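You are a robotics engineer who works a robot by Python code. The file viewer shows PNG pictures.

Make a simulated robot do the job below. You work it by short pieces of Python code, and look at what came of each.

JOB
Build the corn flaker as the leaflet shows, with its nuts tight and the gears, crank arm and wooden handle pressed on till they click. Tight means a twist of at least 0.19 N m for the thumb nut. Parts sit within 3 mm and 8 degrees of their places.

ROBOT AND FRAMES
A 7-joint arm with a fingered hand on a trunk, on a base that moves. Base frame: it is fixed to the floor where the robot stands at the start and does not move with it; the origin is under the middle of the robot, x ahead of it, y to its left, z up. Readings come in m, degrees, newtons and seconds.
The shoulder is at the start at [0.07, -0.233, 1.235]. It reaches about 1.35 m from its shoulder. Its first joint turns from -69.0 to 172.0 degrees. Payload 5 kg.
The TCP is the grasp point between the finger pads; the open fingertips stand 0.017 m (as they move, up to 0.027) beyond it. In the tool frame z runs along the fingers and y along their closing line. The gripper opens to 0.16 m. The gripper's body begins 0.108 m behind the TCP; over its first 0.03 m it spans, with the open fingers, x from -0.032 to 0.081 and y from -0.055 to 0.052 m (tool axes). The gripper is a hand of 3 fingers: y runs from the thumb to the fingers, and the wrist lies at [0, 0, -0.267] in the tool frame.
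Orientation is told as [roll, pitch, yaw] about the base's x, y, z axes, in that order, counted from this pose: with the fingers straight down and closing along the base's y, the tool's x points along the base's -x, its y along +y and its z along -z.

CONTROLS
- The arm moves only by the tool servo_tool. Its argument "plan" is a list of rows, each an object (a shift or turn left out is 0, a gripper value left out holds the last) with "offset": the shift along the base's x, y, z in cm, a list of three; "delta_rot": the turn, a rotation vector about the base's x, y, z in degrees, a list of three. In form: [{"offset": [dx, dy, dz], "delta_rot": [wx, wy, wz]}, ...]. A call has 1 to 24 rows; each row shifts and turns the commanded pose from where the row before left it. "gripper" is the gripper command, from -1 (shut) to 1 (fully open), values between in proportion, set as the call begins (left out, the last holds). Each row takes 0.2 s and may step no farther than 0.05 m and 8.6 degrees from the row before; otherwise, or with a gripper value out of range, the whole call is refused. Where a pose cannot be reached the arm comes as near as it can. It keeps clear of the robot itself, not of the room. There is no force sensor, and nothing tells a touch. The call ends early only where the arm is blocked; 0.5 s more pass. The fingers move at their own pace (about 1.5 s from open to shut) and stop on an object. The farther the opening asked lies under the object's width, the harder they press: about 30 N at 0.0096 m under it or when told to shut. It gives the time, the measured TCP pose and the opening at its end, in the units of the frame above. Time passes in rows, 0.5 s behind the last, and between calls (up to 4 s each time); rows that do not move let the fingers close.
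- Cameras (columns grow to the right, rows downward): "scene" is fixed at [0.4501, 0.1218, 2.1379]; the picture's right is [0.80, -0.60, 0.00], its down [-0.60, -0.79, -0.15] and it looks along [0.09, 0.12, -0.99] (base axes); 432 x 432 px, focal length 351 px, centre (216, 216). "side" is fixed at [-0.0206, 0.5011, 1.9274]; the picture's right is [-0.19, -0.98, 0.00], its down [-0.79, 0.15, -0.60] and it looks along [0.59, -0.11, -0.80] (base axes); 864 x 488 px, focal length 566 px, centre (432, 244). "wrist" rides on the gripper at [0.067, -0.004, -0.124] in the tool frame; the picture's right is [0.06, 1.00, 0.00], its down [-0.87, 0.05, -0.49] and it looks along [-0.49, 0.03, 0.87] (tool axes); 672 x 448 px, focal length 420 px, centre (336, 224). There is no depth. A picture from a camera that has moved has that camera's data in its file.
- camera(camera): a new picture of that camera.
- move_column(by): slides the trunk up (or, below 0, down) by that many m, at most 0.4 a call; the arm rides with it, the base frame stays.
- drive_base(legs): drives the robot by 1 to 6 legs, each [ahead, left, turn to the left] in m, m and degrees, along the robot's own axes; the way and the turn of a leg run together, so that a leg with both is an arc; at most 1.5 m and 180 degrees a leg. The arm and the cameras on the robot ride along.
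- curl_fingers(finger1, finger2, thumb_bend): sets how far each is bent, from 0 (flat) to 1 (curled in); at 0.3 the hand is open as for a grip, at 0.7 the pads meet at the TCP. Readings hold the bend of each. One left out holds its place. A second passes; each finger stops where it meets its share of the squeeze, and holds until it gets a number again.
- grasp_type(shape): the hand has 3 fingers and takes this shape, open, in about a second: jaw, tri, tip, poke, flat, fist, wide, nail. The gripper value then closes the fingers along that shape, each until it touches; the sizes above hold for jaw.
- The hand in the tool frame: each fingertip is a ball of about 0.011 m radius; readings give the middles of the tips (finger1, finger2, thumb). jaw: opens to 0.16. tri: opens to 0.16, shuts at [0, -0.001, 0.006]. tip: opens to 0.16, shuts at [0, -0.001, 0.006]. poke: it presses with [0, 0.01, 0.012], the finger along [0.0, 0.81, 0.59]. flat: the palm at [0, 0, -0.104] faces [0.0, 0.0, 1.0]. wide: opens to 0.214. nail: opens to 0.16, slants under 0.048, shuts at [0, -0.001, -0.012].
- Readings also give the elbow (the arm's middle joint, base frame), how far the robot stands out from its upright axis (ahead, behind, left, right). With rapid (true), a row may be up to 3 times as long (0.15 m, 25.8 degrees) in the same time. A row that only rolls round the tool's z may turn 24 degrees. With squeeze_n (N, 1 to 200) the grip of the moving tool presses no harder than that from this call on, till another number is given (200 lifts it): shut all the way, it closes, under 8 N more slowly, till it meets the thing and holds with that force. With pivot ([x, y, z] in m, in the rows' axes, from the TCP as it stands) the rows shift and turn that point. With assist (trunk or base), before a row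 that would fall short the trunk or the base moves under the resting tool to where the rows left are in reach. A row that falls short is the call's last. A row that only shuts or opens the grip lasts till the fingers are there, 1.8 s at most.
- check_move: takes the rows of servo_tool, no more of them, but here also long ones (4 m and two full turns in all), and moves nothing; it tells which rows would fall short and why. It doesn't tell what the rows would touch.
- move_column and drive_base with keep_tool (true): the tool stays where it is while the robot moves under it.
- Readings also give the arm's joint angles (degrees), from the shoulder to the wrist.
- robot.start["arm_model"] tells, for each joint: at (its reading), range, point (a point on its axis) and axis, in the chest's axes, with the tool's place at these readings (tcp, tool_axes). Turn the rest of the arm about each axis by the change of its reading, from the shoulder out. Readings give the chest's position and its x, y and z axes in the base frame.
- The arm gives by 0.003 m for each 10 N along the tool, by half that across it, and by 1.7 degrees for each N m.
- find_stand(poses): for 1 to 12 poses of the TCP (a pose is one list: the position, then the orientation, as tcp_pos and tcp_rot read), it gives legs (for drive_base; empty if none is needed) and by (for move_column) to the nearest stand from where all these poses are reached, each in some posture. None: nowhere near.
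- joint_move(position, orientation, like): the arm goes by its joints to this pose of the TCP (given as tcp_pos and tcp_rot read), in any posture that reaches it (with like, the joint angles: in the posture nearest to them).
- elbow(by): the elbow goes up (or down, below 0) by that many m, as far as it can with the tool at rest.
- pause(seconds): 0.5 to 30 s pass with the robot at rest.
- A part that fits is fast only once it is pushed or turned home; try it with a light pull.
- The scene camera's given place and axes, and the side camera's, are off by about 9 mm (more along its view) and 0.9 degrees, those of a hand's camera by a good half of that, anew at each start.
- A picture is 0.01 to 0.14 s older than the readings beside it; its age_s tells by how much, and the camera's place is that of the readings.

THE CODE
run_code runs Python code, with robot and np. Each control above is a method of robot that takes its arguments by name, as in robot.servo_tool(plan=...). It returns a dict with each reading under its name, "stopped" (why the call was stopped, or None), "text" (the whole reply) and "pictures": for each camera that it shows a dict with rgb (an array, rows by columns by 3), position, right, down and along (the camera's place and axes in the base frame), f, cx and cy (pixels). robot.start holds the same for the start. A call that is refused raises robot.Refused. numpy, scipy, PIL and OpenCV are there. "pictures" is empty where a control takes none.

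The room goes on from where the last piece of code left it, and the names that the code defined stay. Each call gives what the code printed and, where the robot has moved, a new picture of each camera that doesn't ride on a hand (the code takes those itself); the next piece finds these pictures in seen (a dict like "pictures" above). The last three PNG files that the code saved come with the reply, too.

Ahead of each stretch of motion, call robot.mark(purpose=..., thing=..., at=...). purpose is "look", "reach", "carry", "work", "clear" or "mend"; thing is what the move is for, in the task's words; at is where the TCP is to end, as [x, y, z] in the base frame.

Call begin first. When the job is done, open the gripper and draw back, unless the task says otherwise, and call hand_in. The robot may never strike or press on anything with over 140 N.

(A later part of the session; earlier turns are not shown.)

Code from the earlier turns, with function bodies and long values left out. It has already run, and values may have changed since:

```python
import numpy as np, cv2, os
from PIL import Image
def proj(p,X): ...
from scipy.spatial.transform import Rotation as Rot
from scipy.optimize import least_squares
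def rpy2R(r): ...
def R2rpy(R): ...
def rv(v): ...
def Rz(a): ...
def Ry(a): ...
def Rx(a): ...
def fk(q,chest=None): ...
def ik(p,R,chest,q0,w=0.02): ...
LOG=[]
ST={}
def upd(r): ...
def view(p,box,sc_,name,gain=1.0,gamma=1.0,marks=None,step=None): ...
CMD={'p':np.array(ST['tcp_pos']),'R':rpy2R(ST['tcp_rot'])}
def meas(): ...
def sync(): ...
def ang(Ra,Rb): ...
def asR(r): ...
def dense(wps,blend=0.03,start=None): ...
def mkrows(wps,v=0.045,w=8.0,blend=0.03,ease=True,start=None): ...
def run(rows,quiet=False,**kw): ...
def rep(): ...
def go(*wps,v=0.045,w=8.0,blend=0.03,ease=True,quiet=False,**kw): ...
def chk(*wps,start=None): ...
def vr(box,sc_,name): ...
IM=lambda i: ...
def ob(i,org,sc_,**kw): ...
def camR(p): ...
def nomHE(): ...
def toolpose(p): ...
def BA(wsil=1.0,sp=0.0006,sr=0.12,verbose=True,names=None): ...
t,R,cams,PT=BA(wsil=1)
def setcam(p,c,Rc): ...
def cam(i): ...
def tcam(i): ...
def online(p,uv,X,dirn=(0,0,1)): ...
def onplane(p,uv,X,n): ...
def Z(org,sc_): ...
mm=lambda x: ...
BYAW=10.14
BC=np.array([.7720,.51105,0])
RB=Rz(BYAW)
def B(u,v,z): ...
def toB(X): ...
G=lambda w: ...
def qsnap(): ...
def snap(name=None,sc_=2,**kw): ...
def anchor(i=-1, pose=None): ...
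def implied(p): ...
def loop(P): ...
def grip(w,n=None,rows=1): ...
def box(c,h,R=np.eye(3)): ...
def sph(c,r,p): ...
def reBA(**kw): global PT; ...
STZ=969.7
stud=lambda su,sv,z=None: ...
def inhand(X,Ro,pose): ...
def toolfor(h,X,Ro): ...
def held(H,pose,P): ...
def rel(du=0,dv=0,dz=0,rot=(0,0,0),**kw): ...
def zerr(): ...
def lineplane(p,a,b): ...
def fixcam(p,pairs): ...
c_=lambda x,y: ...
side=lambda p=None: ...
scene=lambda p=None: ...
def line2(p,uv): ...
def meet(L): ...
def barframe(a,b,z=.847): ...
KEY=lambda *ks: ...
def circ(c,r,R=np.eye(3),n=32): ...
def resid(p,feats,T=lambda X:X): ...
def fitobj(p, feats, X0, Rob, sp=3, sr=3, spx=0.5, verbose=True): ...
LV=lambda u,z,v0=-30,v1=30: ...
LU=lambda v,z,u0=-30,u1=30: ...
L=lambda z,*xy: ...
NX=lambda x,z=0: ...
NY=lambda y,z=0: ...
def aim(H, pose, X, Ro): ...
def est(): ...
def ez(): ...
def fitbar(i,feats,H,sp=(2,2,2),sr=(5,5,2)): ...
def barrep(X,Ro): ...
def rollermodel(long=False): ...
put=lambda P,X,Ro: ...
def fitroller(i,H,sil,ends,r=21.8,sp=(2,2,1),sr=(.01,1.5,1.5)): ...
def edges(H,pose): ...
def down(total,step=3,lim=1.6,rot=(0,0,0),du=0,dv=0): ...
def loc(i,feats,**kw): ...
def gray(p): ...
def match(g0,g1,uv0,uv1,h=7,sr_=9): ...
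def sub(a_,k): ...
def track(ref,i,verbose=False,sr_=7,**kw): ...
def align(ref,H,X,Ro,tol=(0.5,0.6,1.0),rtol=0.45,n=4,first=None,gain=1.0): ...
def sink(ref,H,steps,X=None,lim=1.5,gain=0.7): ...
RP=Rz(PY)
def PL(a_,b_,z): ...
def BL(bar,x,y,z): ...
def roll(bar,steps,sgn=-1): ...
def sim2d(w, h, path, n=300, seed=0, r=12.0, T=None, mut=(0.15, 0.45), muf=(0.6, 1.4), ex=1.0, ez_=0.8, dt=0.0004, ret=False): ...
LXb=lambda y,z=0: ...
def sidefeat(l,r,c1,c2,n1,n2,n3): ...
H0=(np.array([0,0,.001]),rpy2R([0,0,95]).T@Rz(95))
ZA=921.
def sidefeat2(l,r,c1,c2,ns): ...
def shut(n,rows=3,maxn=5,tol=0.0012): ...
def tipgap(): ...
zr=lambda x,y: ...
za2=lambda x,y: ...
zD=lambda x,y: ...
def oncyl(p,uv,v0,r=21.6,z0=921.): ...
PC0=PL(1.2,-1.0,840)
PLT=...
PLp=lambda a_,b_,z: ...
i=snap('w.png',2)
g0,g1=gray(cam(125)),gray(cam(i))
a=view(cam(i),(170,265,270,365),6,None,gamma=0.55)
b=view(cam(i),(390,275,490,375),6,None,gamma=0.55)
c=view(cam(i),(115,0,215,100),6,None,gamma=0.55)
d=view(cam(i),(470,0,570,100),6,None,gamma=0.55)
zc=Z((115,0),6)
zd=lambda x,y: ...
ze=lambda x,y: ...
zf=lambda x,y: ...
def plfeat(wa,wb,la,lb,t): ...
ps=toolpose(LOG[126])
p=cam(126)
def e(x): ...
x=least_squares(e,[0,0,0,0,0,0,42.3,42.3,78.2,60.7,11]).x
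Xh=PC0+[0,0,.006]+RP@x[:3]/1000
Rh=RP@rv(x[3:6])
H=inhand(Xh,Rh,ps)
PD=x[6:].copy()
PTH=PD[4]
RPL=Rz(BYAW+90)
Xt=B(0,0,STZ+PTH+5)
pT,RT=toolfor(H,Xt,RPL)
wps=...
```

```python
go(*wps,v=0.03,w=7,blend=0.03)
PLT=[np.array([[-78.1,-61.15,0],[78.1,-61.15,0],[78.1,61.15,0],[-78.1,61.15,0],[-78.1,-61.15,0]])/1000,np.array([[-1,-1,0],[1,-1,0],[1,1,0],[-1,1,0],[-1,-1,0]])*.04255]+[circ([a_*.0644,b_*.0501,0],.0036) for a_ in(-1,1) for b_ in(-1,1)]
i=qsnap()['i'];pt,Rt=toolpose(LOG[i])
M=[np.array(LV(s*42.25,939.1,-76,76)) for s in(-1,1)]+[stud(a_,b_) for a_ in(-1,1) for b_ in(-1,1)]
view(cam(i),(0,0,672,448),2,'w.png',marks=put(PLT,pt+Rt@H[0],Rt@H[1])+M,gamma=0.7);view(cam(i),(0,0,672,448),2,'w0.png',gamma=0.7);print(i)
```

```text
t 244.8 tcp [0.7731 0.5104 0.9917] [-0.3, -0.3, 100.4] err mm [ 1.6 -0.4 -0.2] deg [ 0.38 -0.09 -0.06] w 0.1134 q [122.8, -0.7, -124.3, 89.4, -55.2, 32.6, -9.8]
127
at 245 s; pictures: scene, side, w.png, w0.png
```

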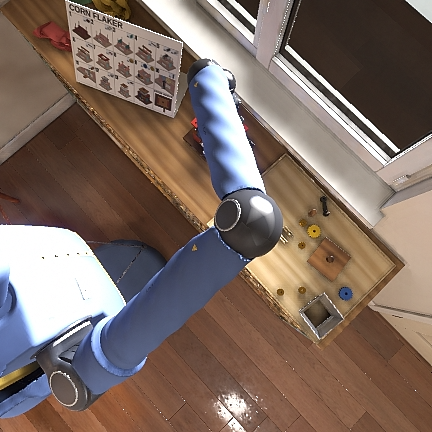

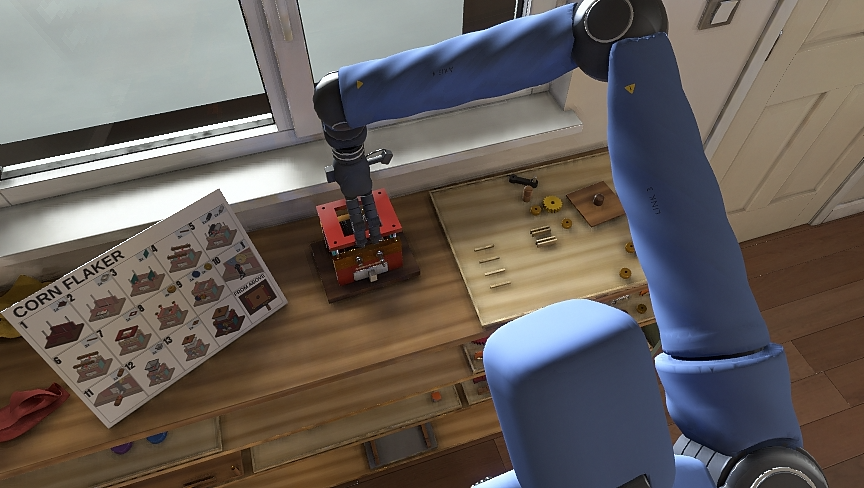

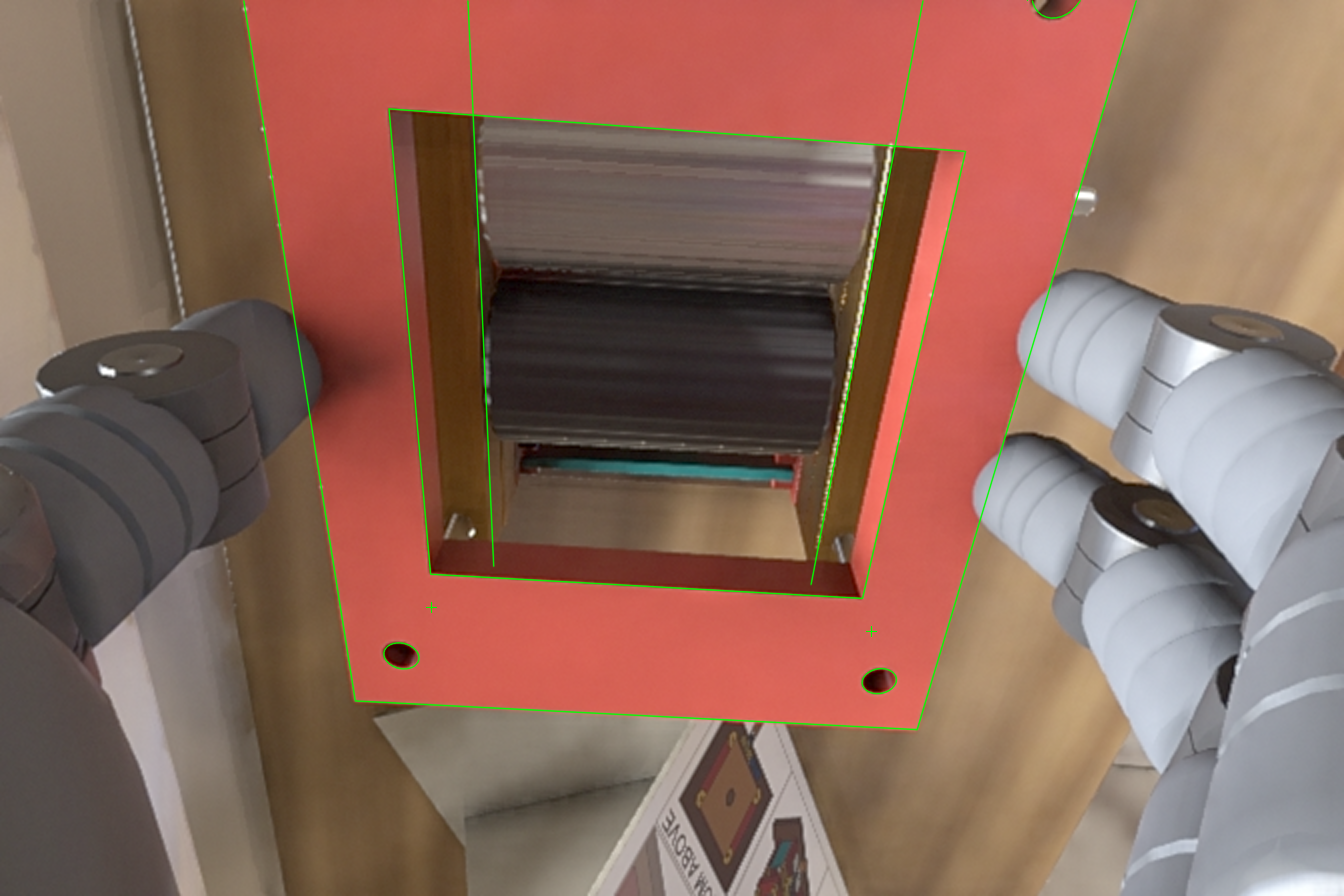

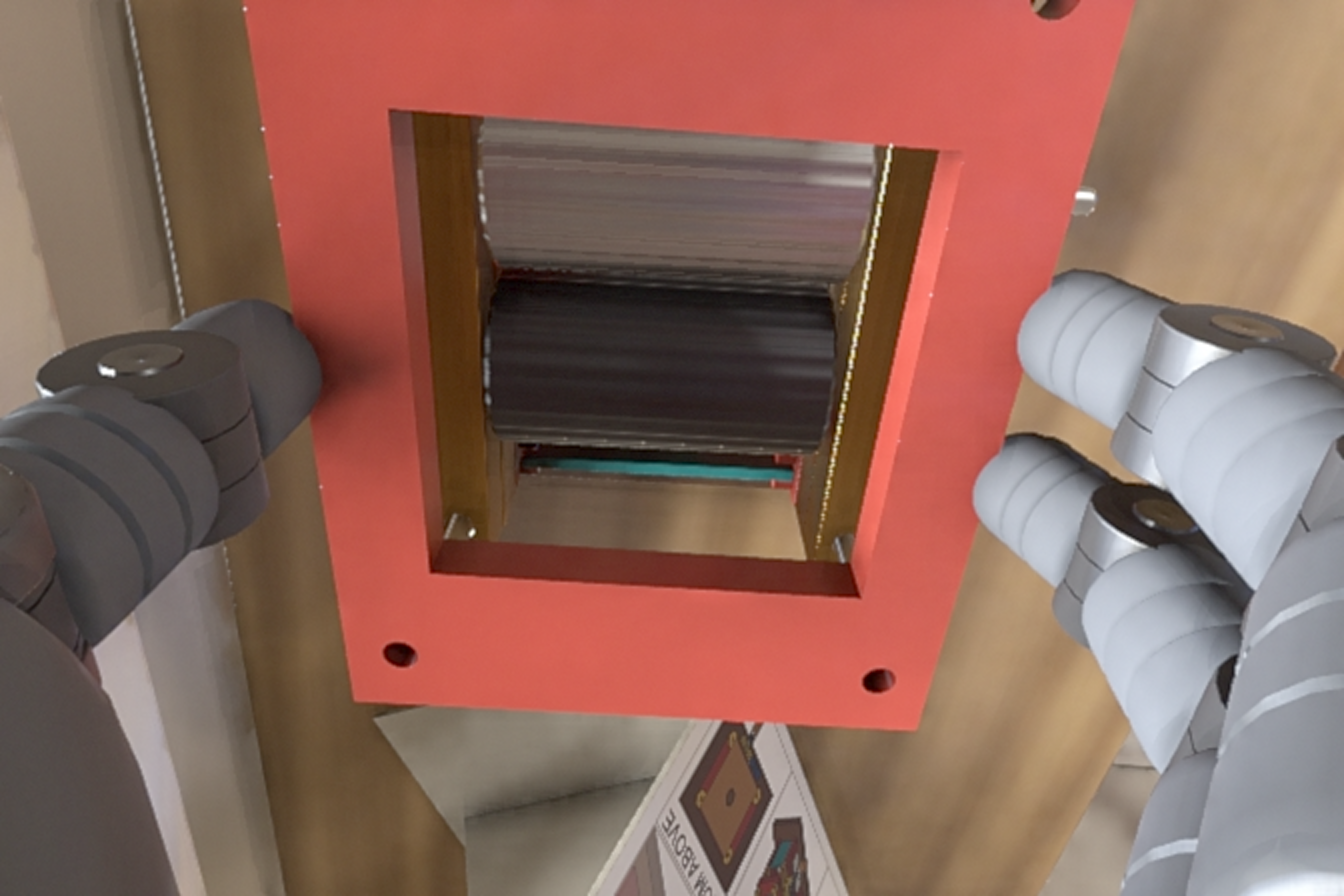

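```python
def cylsil(p,v0,r=21.6,z0=921.):
    o=(p['position']-BC)@RB*1000;d=np.array([o[1]-v0,o[2]-z0]);D=np.linalg.norm(d);a=np.arctan2(d[1],d[0]);b=np.arccos(r/D)
    return [LU(v0+r*np.cos(a+s*b),z0+r*np.sin(a+s*b),-39,39) for s in(-1,1)]
p=cam(127)
M2=[np.array(l) for l in cylsil(p,23)]+[np.array(LU(-23,ZA,-95.8,-60))]+[np.array([stud(a_,1,939.1),stud(a_,1)]) for a_ in(-1,1)]+[circ(stud(a_,1,939.1),.0038) for a_ in(-1,1)]
view(p,(200,50,470,300),5,'a.png',gamma=0.55);view(p,(200,50,470,300),5,'b.png',gamma=0.55,marks=M2+M)
view(p,(500,0,580,120),8,'c.png',gamma=0.7,marks=M2+M);
```

```text
at 245 s; pictures: a.png, b.png, c.png
```

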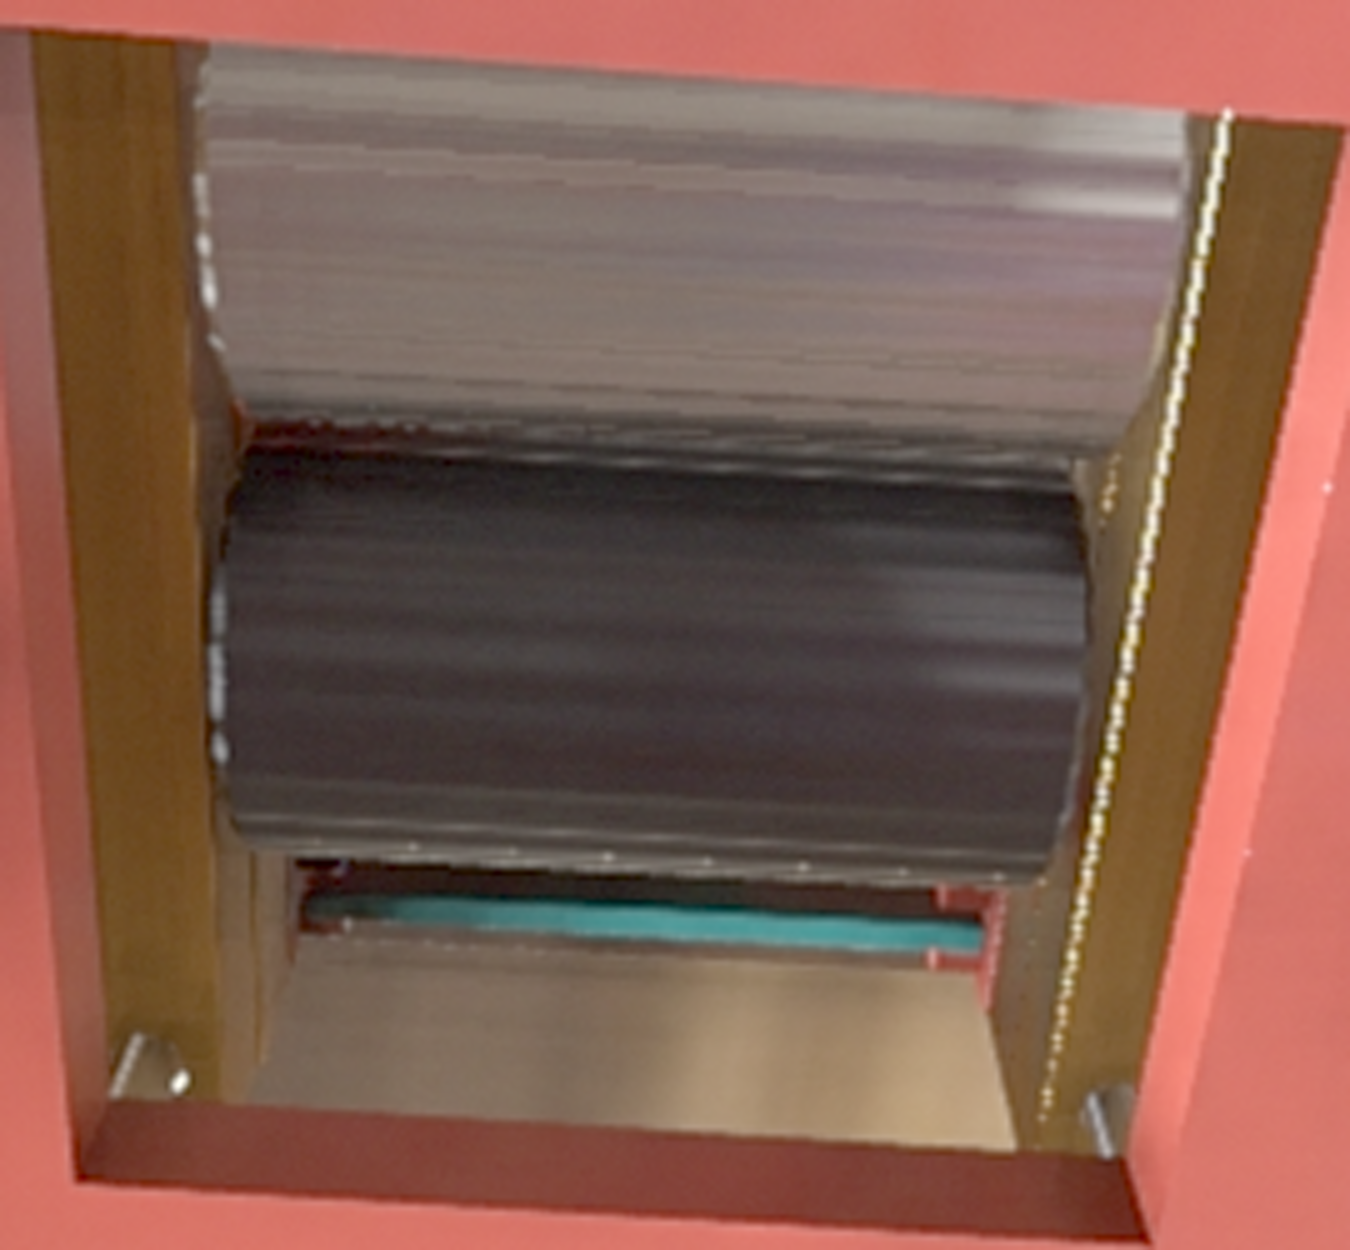

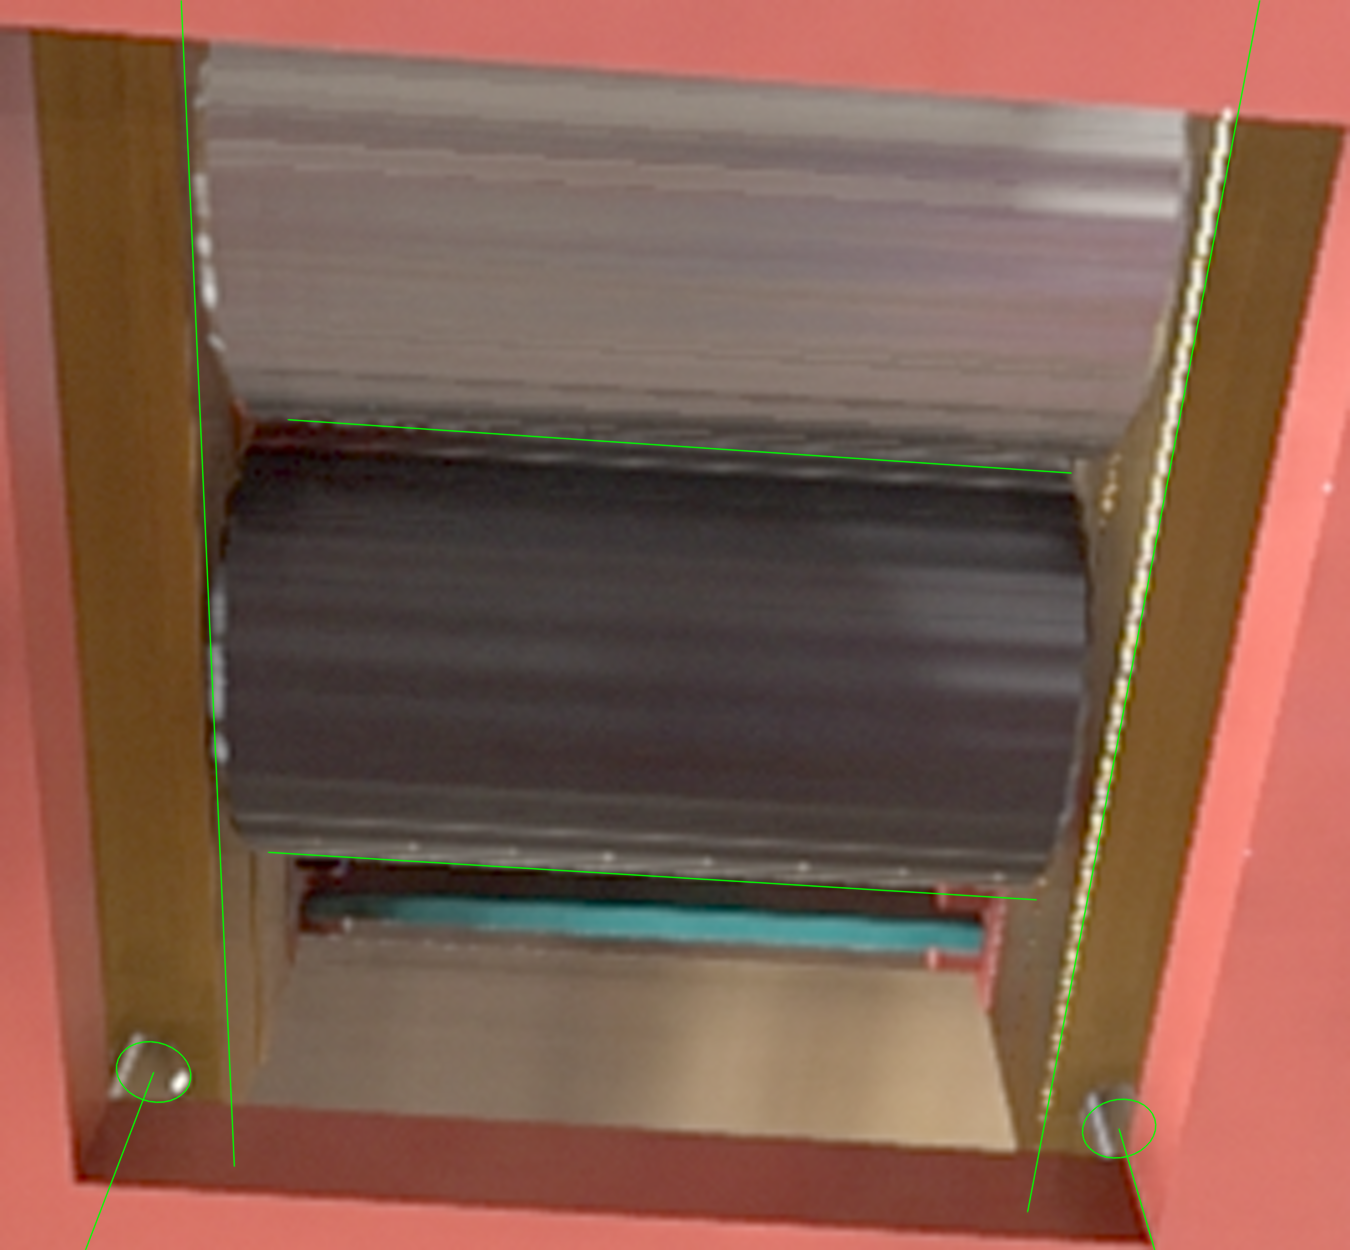

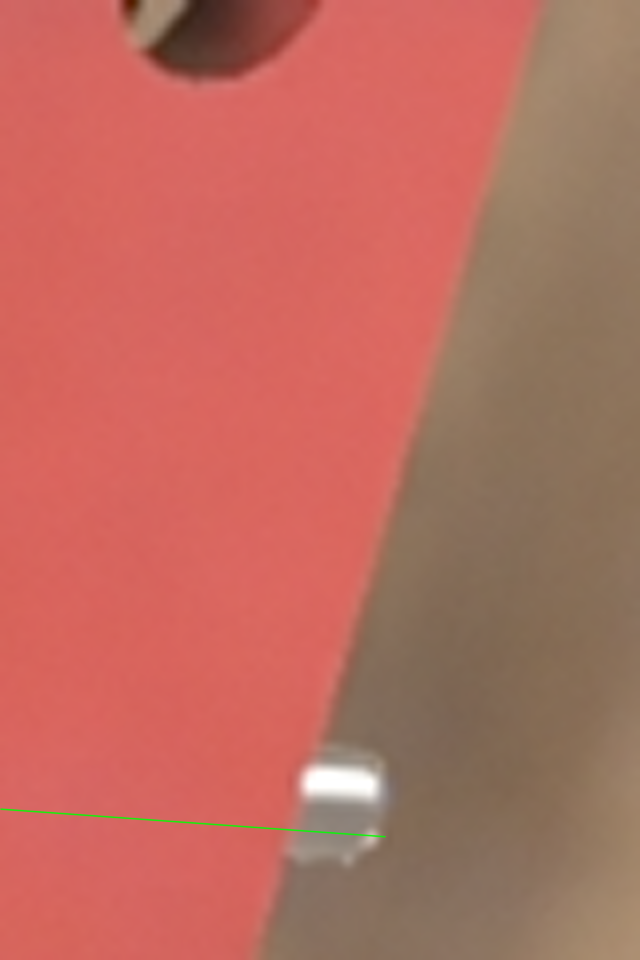

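```python
z5=Z((200,50),5);z8=Z((500,0),8)
sil=cylsil(cam(127),23)
far=sil[0] if toB(sil[0][0])[1]>23 else sil[1]
F=[(LV(-42.5,939.1),[z5(1227,120),z5(1165,450),z5(1100,800),z5(1045,1110)]),(LV(42.7,939.1),[z5(177,60),z5(192,420),z5(216,900),z5(220,1090)]),
 (far,[z5(320,859),z5(650,874),z5(990,888)]),(LU(-23,ZA),z8(335,803)),(stud(1,1,939.1),z5(154,1067)),(stud(-1,1,939.1),z5(1117,1117))]
ps=loc(127,F)
def plrep(ps):
    X=ps[0]+ps[1]@H[0];R_=ps[1]@H[1]
    print([np.round(toB(X+R_@np.array([a_*64.4,b_*50.1,-PTH])/1000)-[-b_*50.1,a_*64.4,STZ],1).tolist() for a_ in(-1,1) for b_ in(-1,1)])
plrep(ps);print(aim(H,ps,B(0,0,STZ+PTH+3),RPL))
```

```text
loc 127 corr [-0.47  0.28  0.92 -0.08  0.13 -0.28] res [ 0.1  0.3  0.4 -0.  -1.1 -0.3 -0.   1.2 -1.7 -1.   0.1  1.6 -0.2  0.1 -0.2  0.4]
[[1.0, -1.0, 5.5], [1.0, -0.4, 5.5], [1.7, -1.0, 6.2], [1.7, -0.4, 6.2]]
(array([-1.3891,  0.7917, -2.875 ]), array([-0.3102, -0.0132,  0.3161]))
at 245 s; pictures: none, as the robot has not moved
```

```python
def inhand_shift(ref,i,pts,sr_=9):
    g0,g1=gray(cam(ref)),gray(cam(i));out=[]
    for w_ in pts:
        M=match(g0,g1,np.array(w_,float),np.array(w_,float),sr_=sr_);y,x=np.unravel_index(M.argmax(),M.shape);out.append(np.round(np.array([sub(M[y],x),sub(M[:,x],y)])-sr_,1).tolist())
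    return out
PP=[(195,55),(483,75),(200,327),(439,340)]
anchor(pose=ps)
Xt=B(0,0,STZ+PTH+3)
ref,ps=align(127,H,Xt,RPL,tol=(0.5,0.5,1.5),rtol=0.4,n=2,gain=0.9);plrep(ps)
ref,ps,ok=sink(ref,H,[7],X=Xt);plrep(ps)
print(ok,inhand_shift(127,ref,PP));view(cam(ref),(0,0,672,448),2,'w.png',gamma=0.7);
```

```text
off [-1.39  0.79 -2.87] [-0.31 -0.01  0.32]
  off [-0.39 -0.16 -0.22] [ 0.06 -0.37 -0.07]
[[0.4, 0.2, 3.0], [0.4, 0.1, 3.6], [0.2, 0.2, 2.8], [0.2, 0.1, 3.5]]
  sunk 7 lag 0.3 at [  0.6  -0.1 977.5] n 11
[[0.3, -0.3, -3.7], [0.3, 0.1, -3.0], [0.7, -0.3, -3.9], [0.7, 0.1, -3.2]]
True [[-0.0, 0.0], [0.4, 0.3], [0.1, -0.1], [-0.0, -0.1]]
at 246 s; pictures: scene, side, w.png
```

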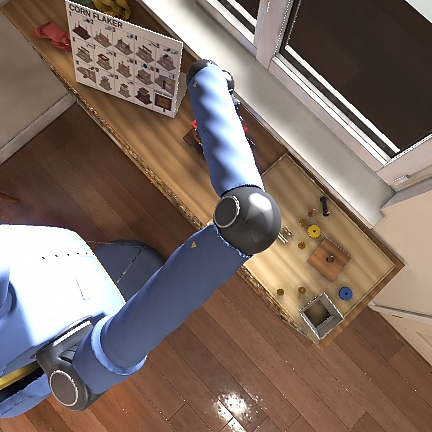

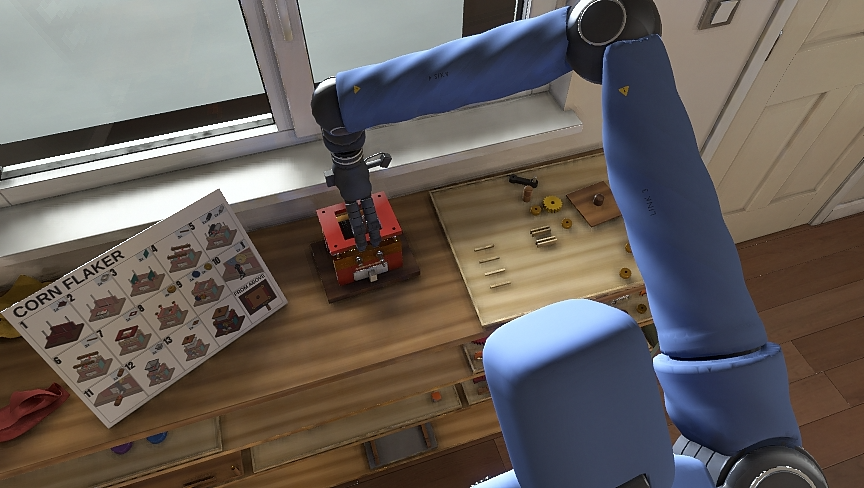

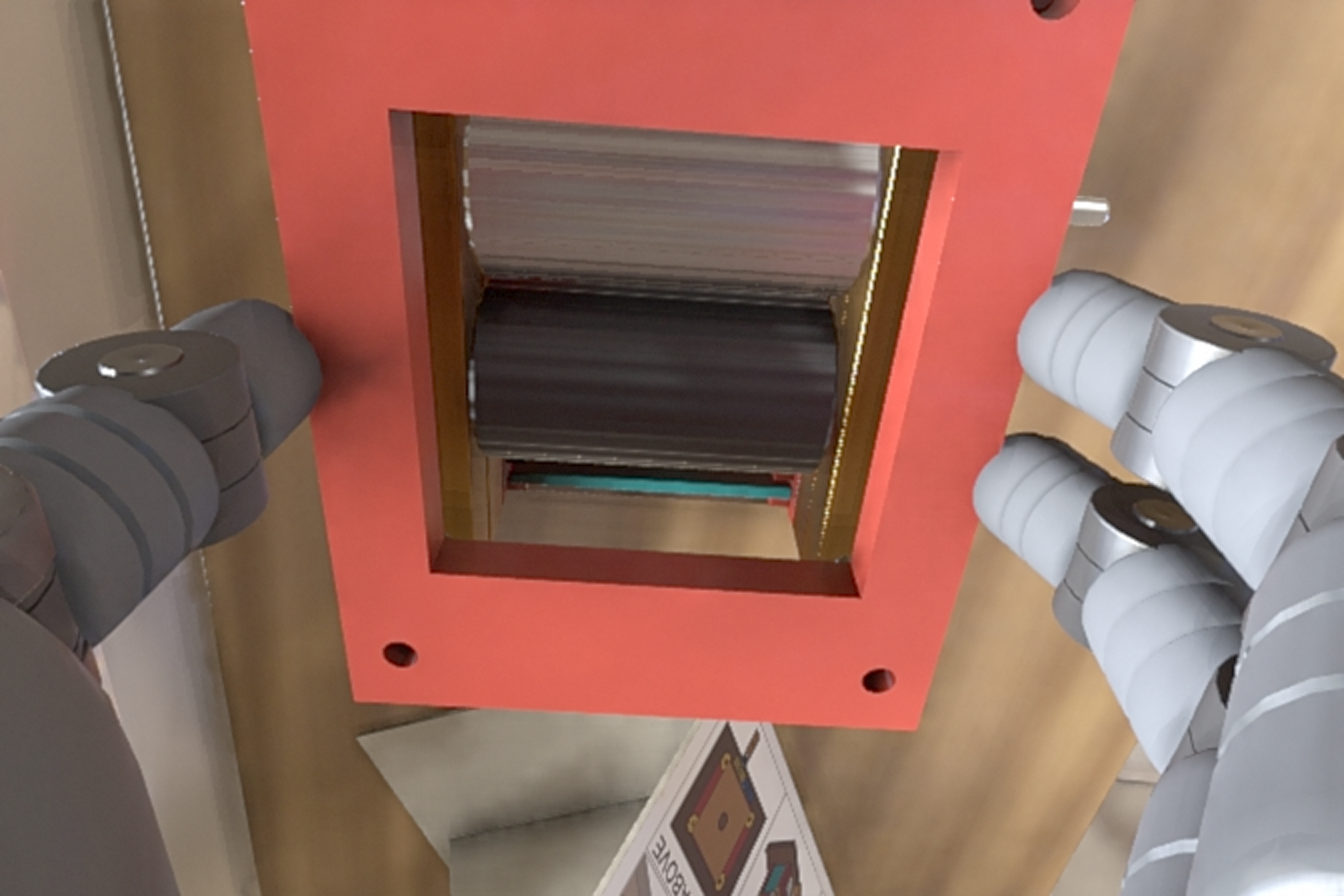

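```python
rel(-0.3,0,-12,v=0.007,ease=False)
i=qsnap()['i'];sh=inhand_shift(127,i,PP);print(sh)
if np.abs(sh).max()<3:
    rel(0,0,-16,v=0.007)
    i=qsnap()['i'];print(inhand_shift(127,i,PP))
view(cam(i),(0,0,672,448),2,'w.png',gamma=0.7,marks=put(PLT,B(0,0,950.4),RPL));
```

```text
t 246.9 tcp [0.7716 0.5119 0.97  ] [0.2, 0.2, 100.5] err mm [ 0.2  1.  -1.1] deg [-0.08 -0.04 -0.03] w 0.1134 q [121.4, -1.3, -124.7, 89.2, -55.1, 31.6, -9.7]
[[0.1, -0.2], [0.7, 0.7], [-4.6, 9.0], [-9.0, 2.8]]
at 247 s; pictures: scene, side, w.png
```

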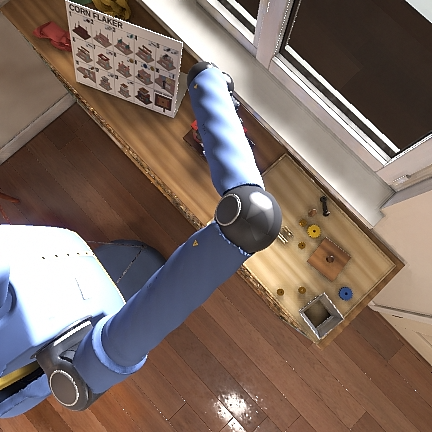

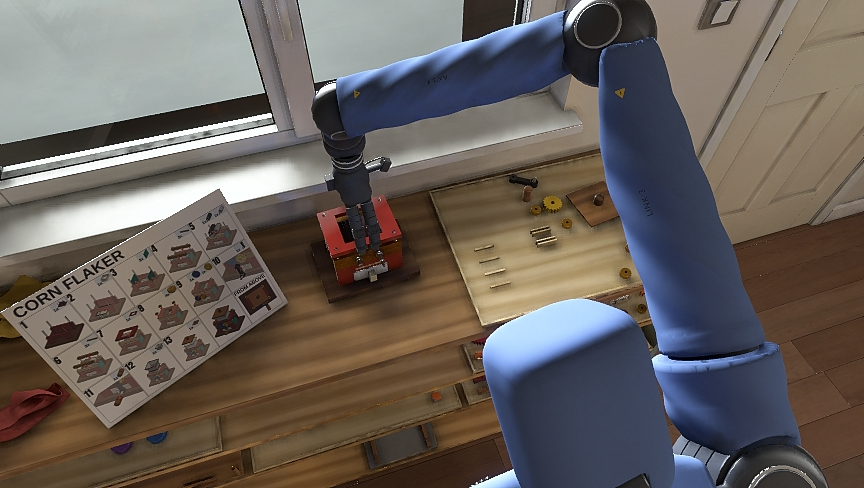

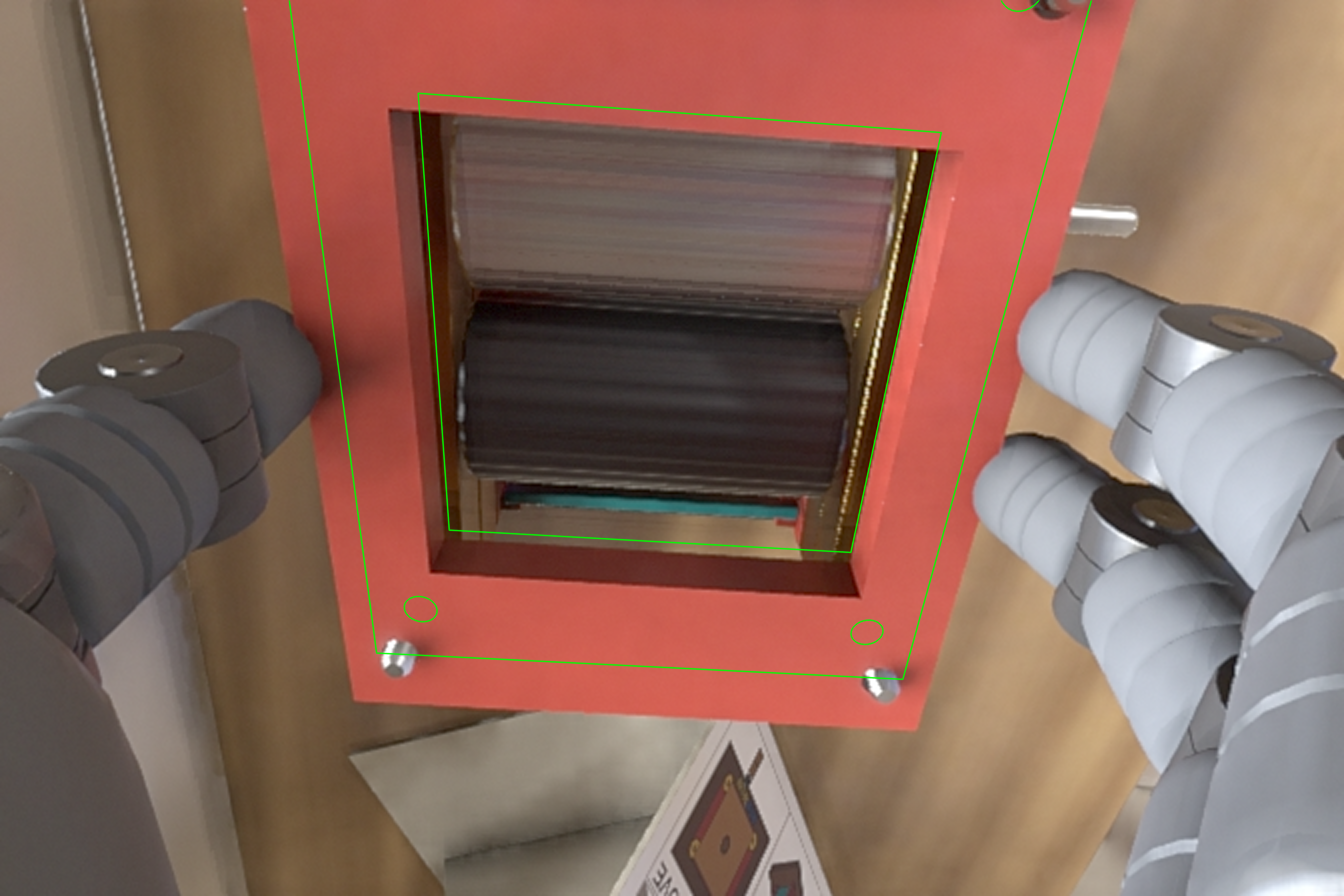

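```python
rel(0,0,-15.5,v=0.007)
robot.mark(purpose='clear',thing='top plate',at=B(0,0,1000).tolist())
run([{'offset':[0,0,0]}],gripper=G(0.134),squeeze_n=200)
i=snap('w.png',2,gamma=0.7,marks=put(PLT,B(0,0,950.4),RPL))
print(PT['nutA'],PT['nutB'],PT['nutC'],PT['nutD'])
```

```text
t 248.0 tcp [0.7693 0.5114 0.9563] [-0.1, 0.1, 100.5] err mm [-2.1  0.5  0.7] deg [ 0.08 -0.31 -0.03] w 0.1131 q [120.4, -1.2, -124.8, 89.6, -54.7, 30.1, -9.4]
t 249.4 tcp [0.7699 0.5121 0.9549] [0.0, 0.1, 100.5] err mm [-1.5  1.2 -0.7] deg [ 0.06 -0.22 -0.03] w 0.1337 q [120.2, -1.3, -124.9, 89.4, -54.7, 30.3, -9.5]
snap 131 pose [770.7 511.3 955.3] [  0.03   0.06 100.49] vs cmd [-0.7  0.4 -0.3] [ 0.09 -0.18 -0.04]
[ 0.6791 -0.1165  0.8442] [0.7786 0.0091 0.8435] [0.8335 0.0715 0.8446] [ 0.6121 -0.0742  0.8445]
at 249 s; pictures: scene, side, w.png
```

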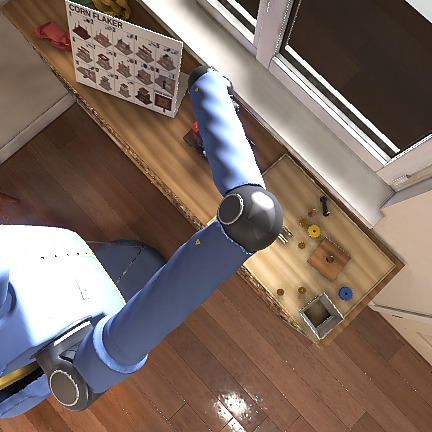

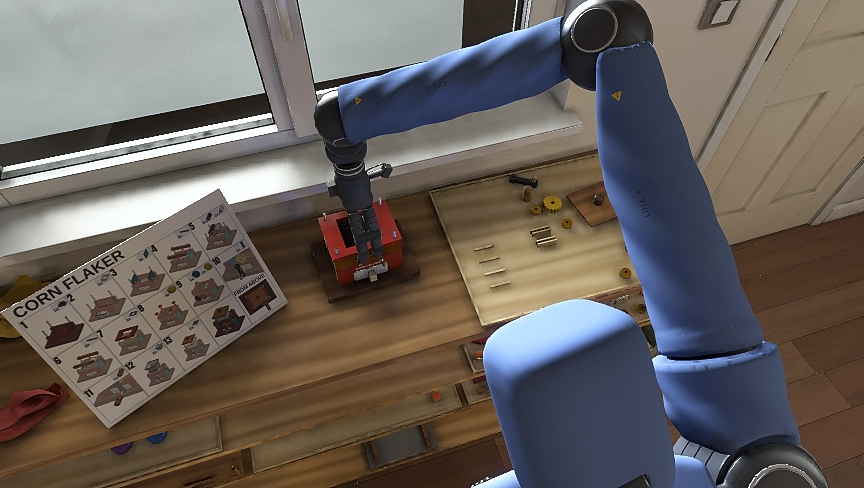

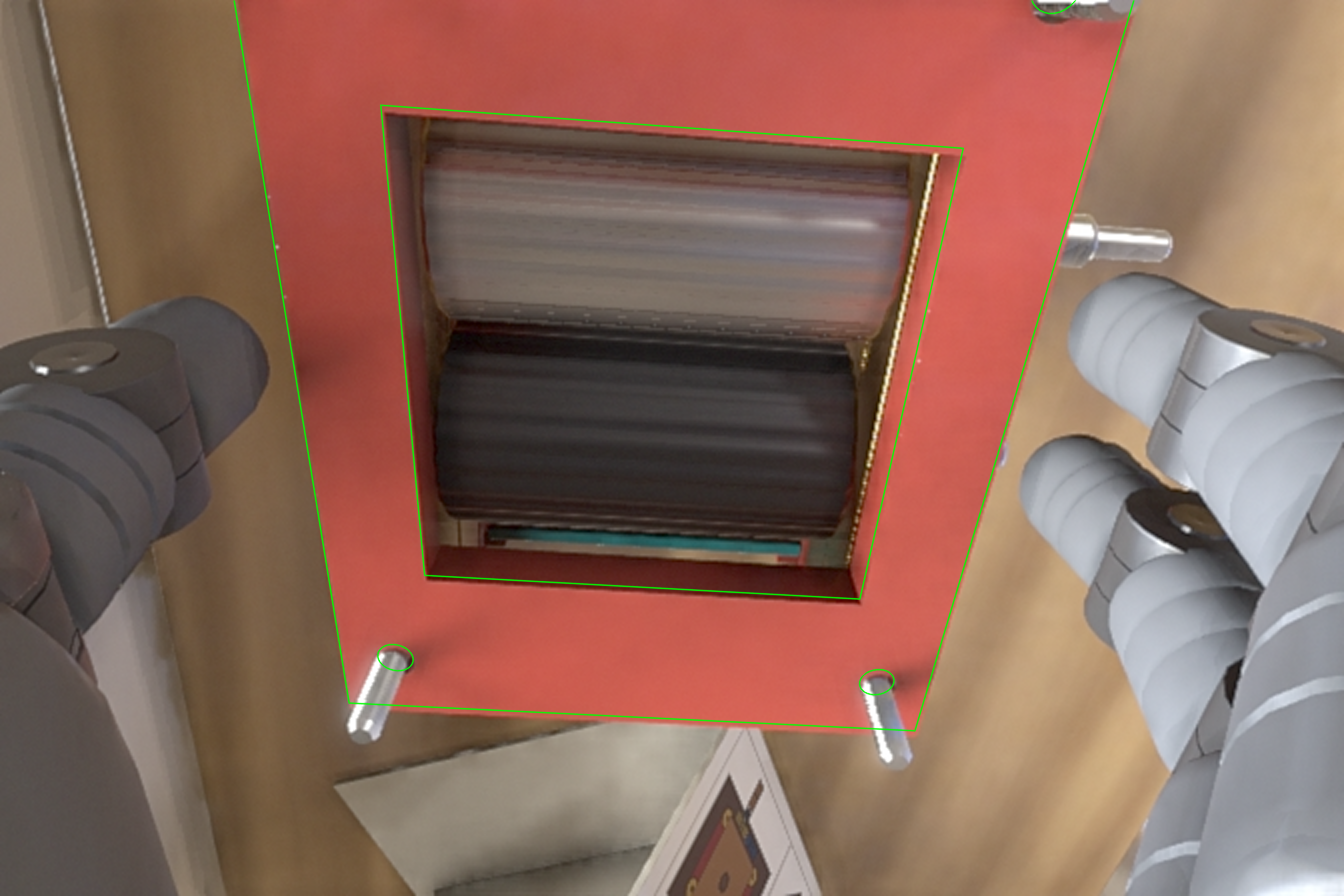

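```python
def best(X,n=6,r=0.03):
    out=[]
    for k in range(len(LOG)):
        try: p=cam(k)
        except Exception: continue
        d=(X-p['position'])@p['along']
        if d<0.05: continue
        u,v=proj(p,X)
        if 25<u<647 and 25<v<423: out.append((d,k,u,v))
    return sorted(out)[:n]
def crop(k,X,r,size=300,gamma=0.7):
    p=cam(k);d=(X-p['position'])@p['along'];u,v=proj(p,X);h=int(r*420/d)
    x0,y0=int(np.clip(u-h,0,672-2*h)),int(np.clip(v-h,0,448-2*h))
    a=view(p,(x0,y0,x0+2*h,y0+2*h),size/(2*h),None,gamma=gamma);a=cv2.resize(a,(size,size));cv2.putText(a,str(k),(3,16),0,0.6,(0,255,0),1);return a
rows_=[]
for nm in('nutA','nutB','nutC','nutD'):
    b=best(PT[nm]-[0,0,.007],40);print(nm,[(k,round(d,2)) for d,k,u,v in b])
    sel=[];
    for d,k,u,v in b:
        if all(abs(k-s)>2 for s in sel): sel.append(k)
    sel=(sel+sel*5)[:6]
    rows_.append(np.hstack([crop(k,PT[nm]-[0,0,.007],.025,260) for k in sel]))
Image.fromarray(np.vstack(rows_)).save('a.png')
```

```text
nutA [(9, np.float64(0.21)), (6, np.float64(0.26)), (7, np.float64(0.26)), (8, np.float64(0.26)), (0, np.float64(0.33)), (5, np.float64(0.37))]
nutB [(9, np.float64(0.16)), (6, np.float64(0.21)), (7, np.float64(0.21)), (8, np.float64(0.21)), (38, np.float64(0.22)), (37, np.float64(0.26)), (5, np.float64(0.31)), (1, np.float64(0.38)), (0, np.float64(0.38))]
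nutC [(24, np.float64(0.17)), (15, np.float64(0.18)), (23, np.float64(0.2)), (14, np.float64(0.21)), (5, np.float64(0.28)), (1, np.float64(0.41)), (0, np.float64(0.41))]
nutD [(9, np.float64(0.19)), (6, np.float64(0.24)), (7, np.float64(0.24)), (8, np.float64(0.24)), (5, np.float64(0.34))]
at 249 s; pictures: a.png
```

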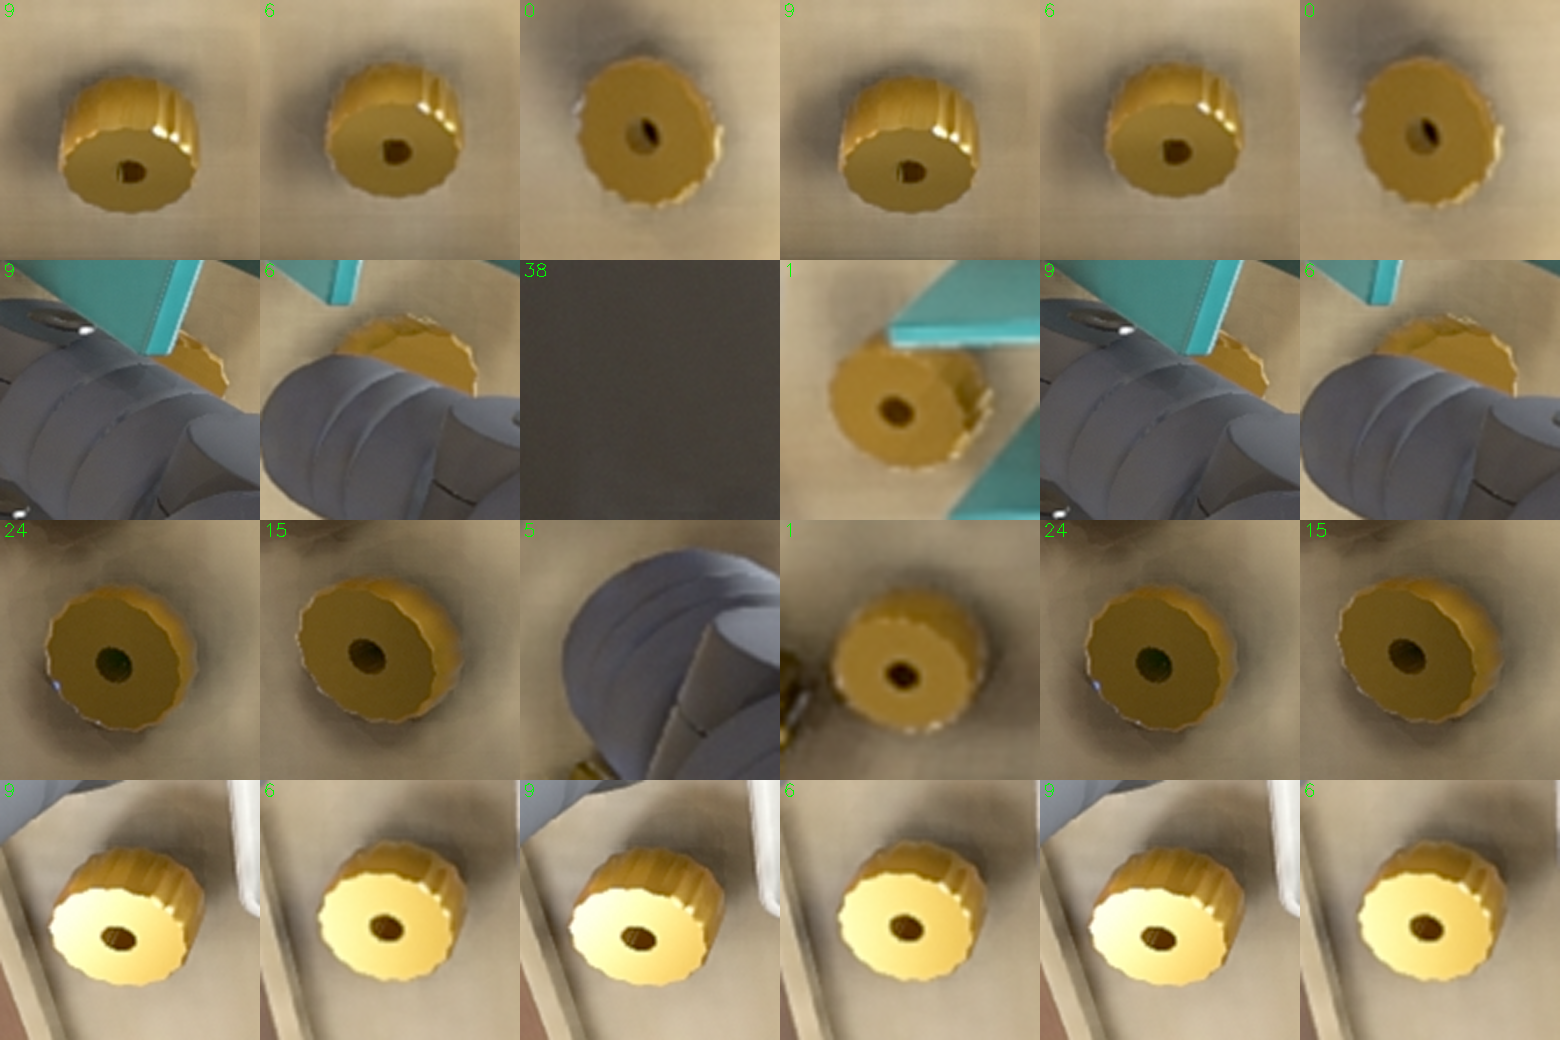

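```python
S=side(seen['side']);C=scene(seen['scene'])
def ortho(p,x0,x1,y0,y1,z,res=1.0,gamma=0.8):
    xs=np.arange(x1,x0,-res);ys=np.arange(y1,y0,-res)
    XX,YY=np.meshgrid(xs,ys,indexing='ij');P=np.stack([XX/1000,YY/1000,np.full_like(XX,z,dtype=float)],-1).reshape(-1,3)
    uv=proj(p,P).reshape(len(xs),len(ys),2).astype(np.float32)-0.5
    a=cv2.remap(p['rgb'],uv[...,0],uv[...,1],cv2.INTER_CUBIC);a=(255*(a/255.)**gamma).astype(np.uint8).copy()
    for x in range(int(np.ceil(x0/50)*50),int(x1),50):
        cv2.line(a,(0,int((x1-x)/res)),(12,int((x1-x)/res)),(0,255,0),1);cv2.putText(a,str(x),(14,int((x1-x)/res)+4),0,0.45,(0,255,0),1)
    for y in range(int(np.ceil(y0/50)*50),int(y1),50):
        cv2.line(a,(int((y1-y)/res),0),(int((y1-y)/res),12),(0,255,0),1);cv2.putText(a,str(y),(int((y1-y)/res)-12,26),0,0.45,(0,255,0),1)
    return a
Image.fromarray(ortho(C,560,1000,-290,150,.842,0.4)).save('a.png')
for k in(0,1,5): print(k,mm(cam(k)['position']))
Image.fromarray(ortho(cam(0),560,1000,-290,150,.842,0.4)).save('b.png')
Image.fromarray(ortho(cam(1),560,1000,-290,150,.842,0.4)).save('c.png')
```

```text
0 [ 637.7  -40.8 1192.9]
1 [ 596.   185.7 1176.2]
5 [ 648.5  160.  1103.5]
at 249 s; pictures: a.png, b.png, c.png
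```

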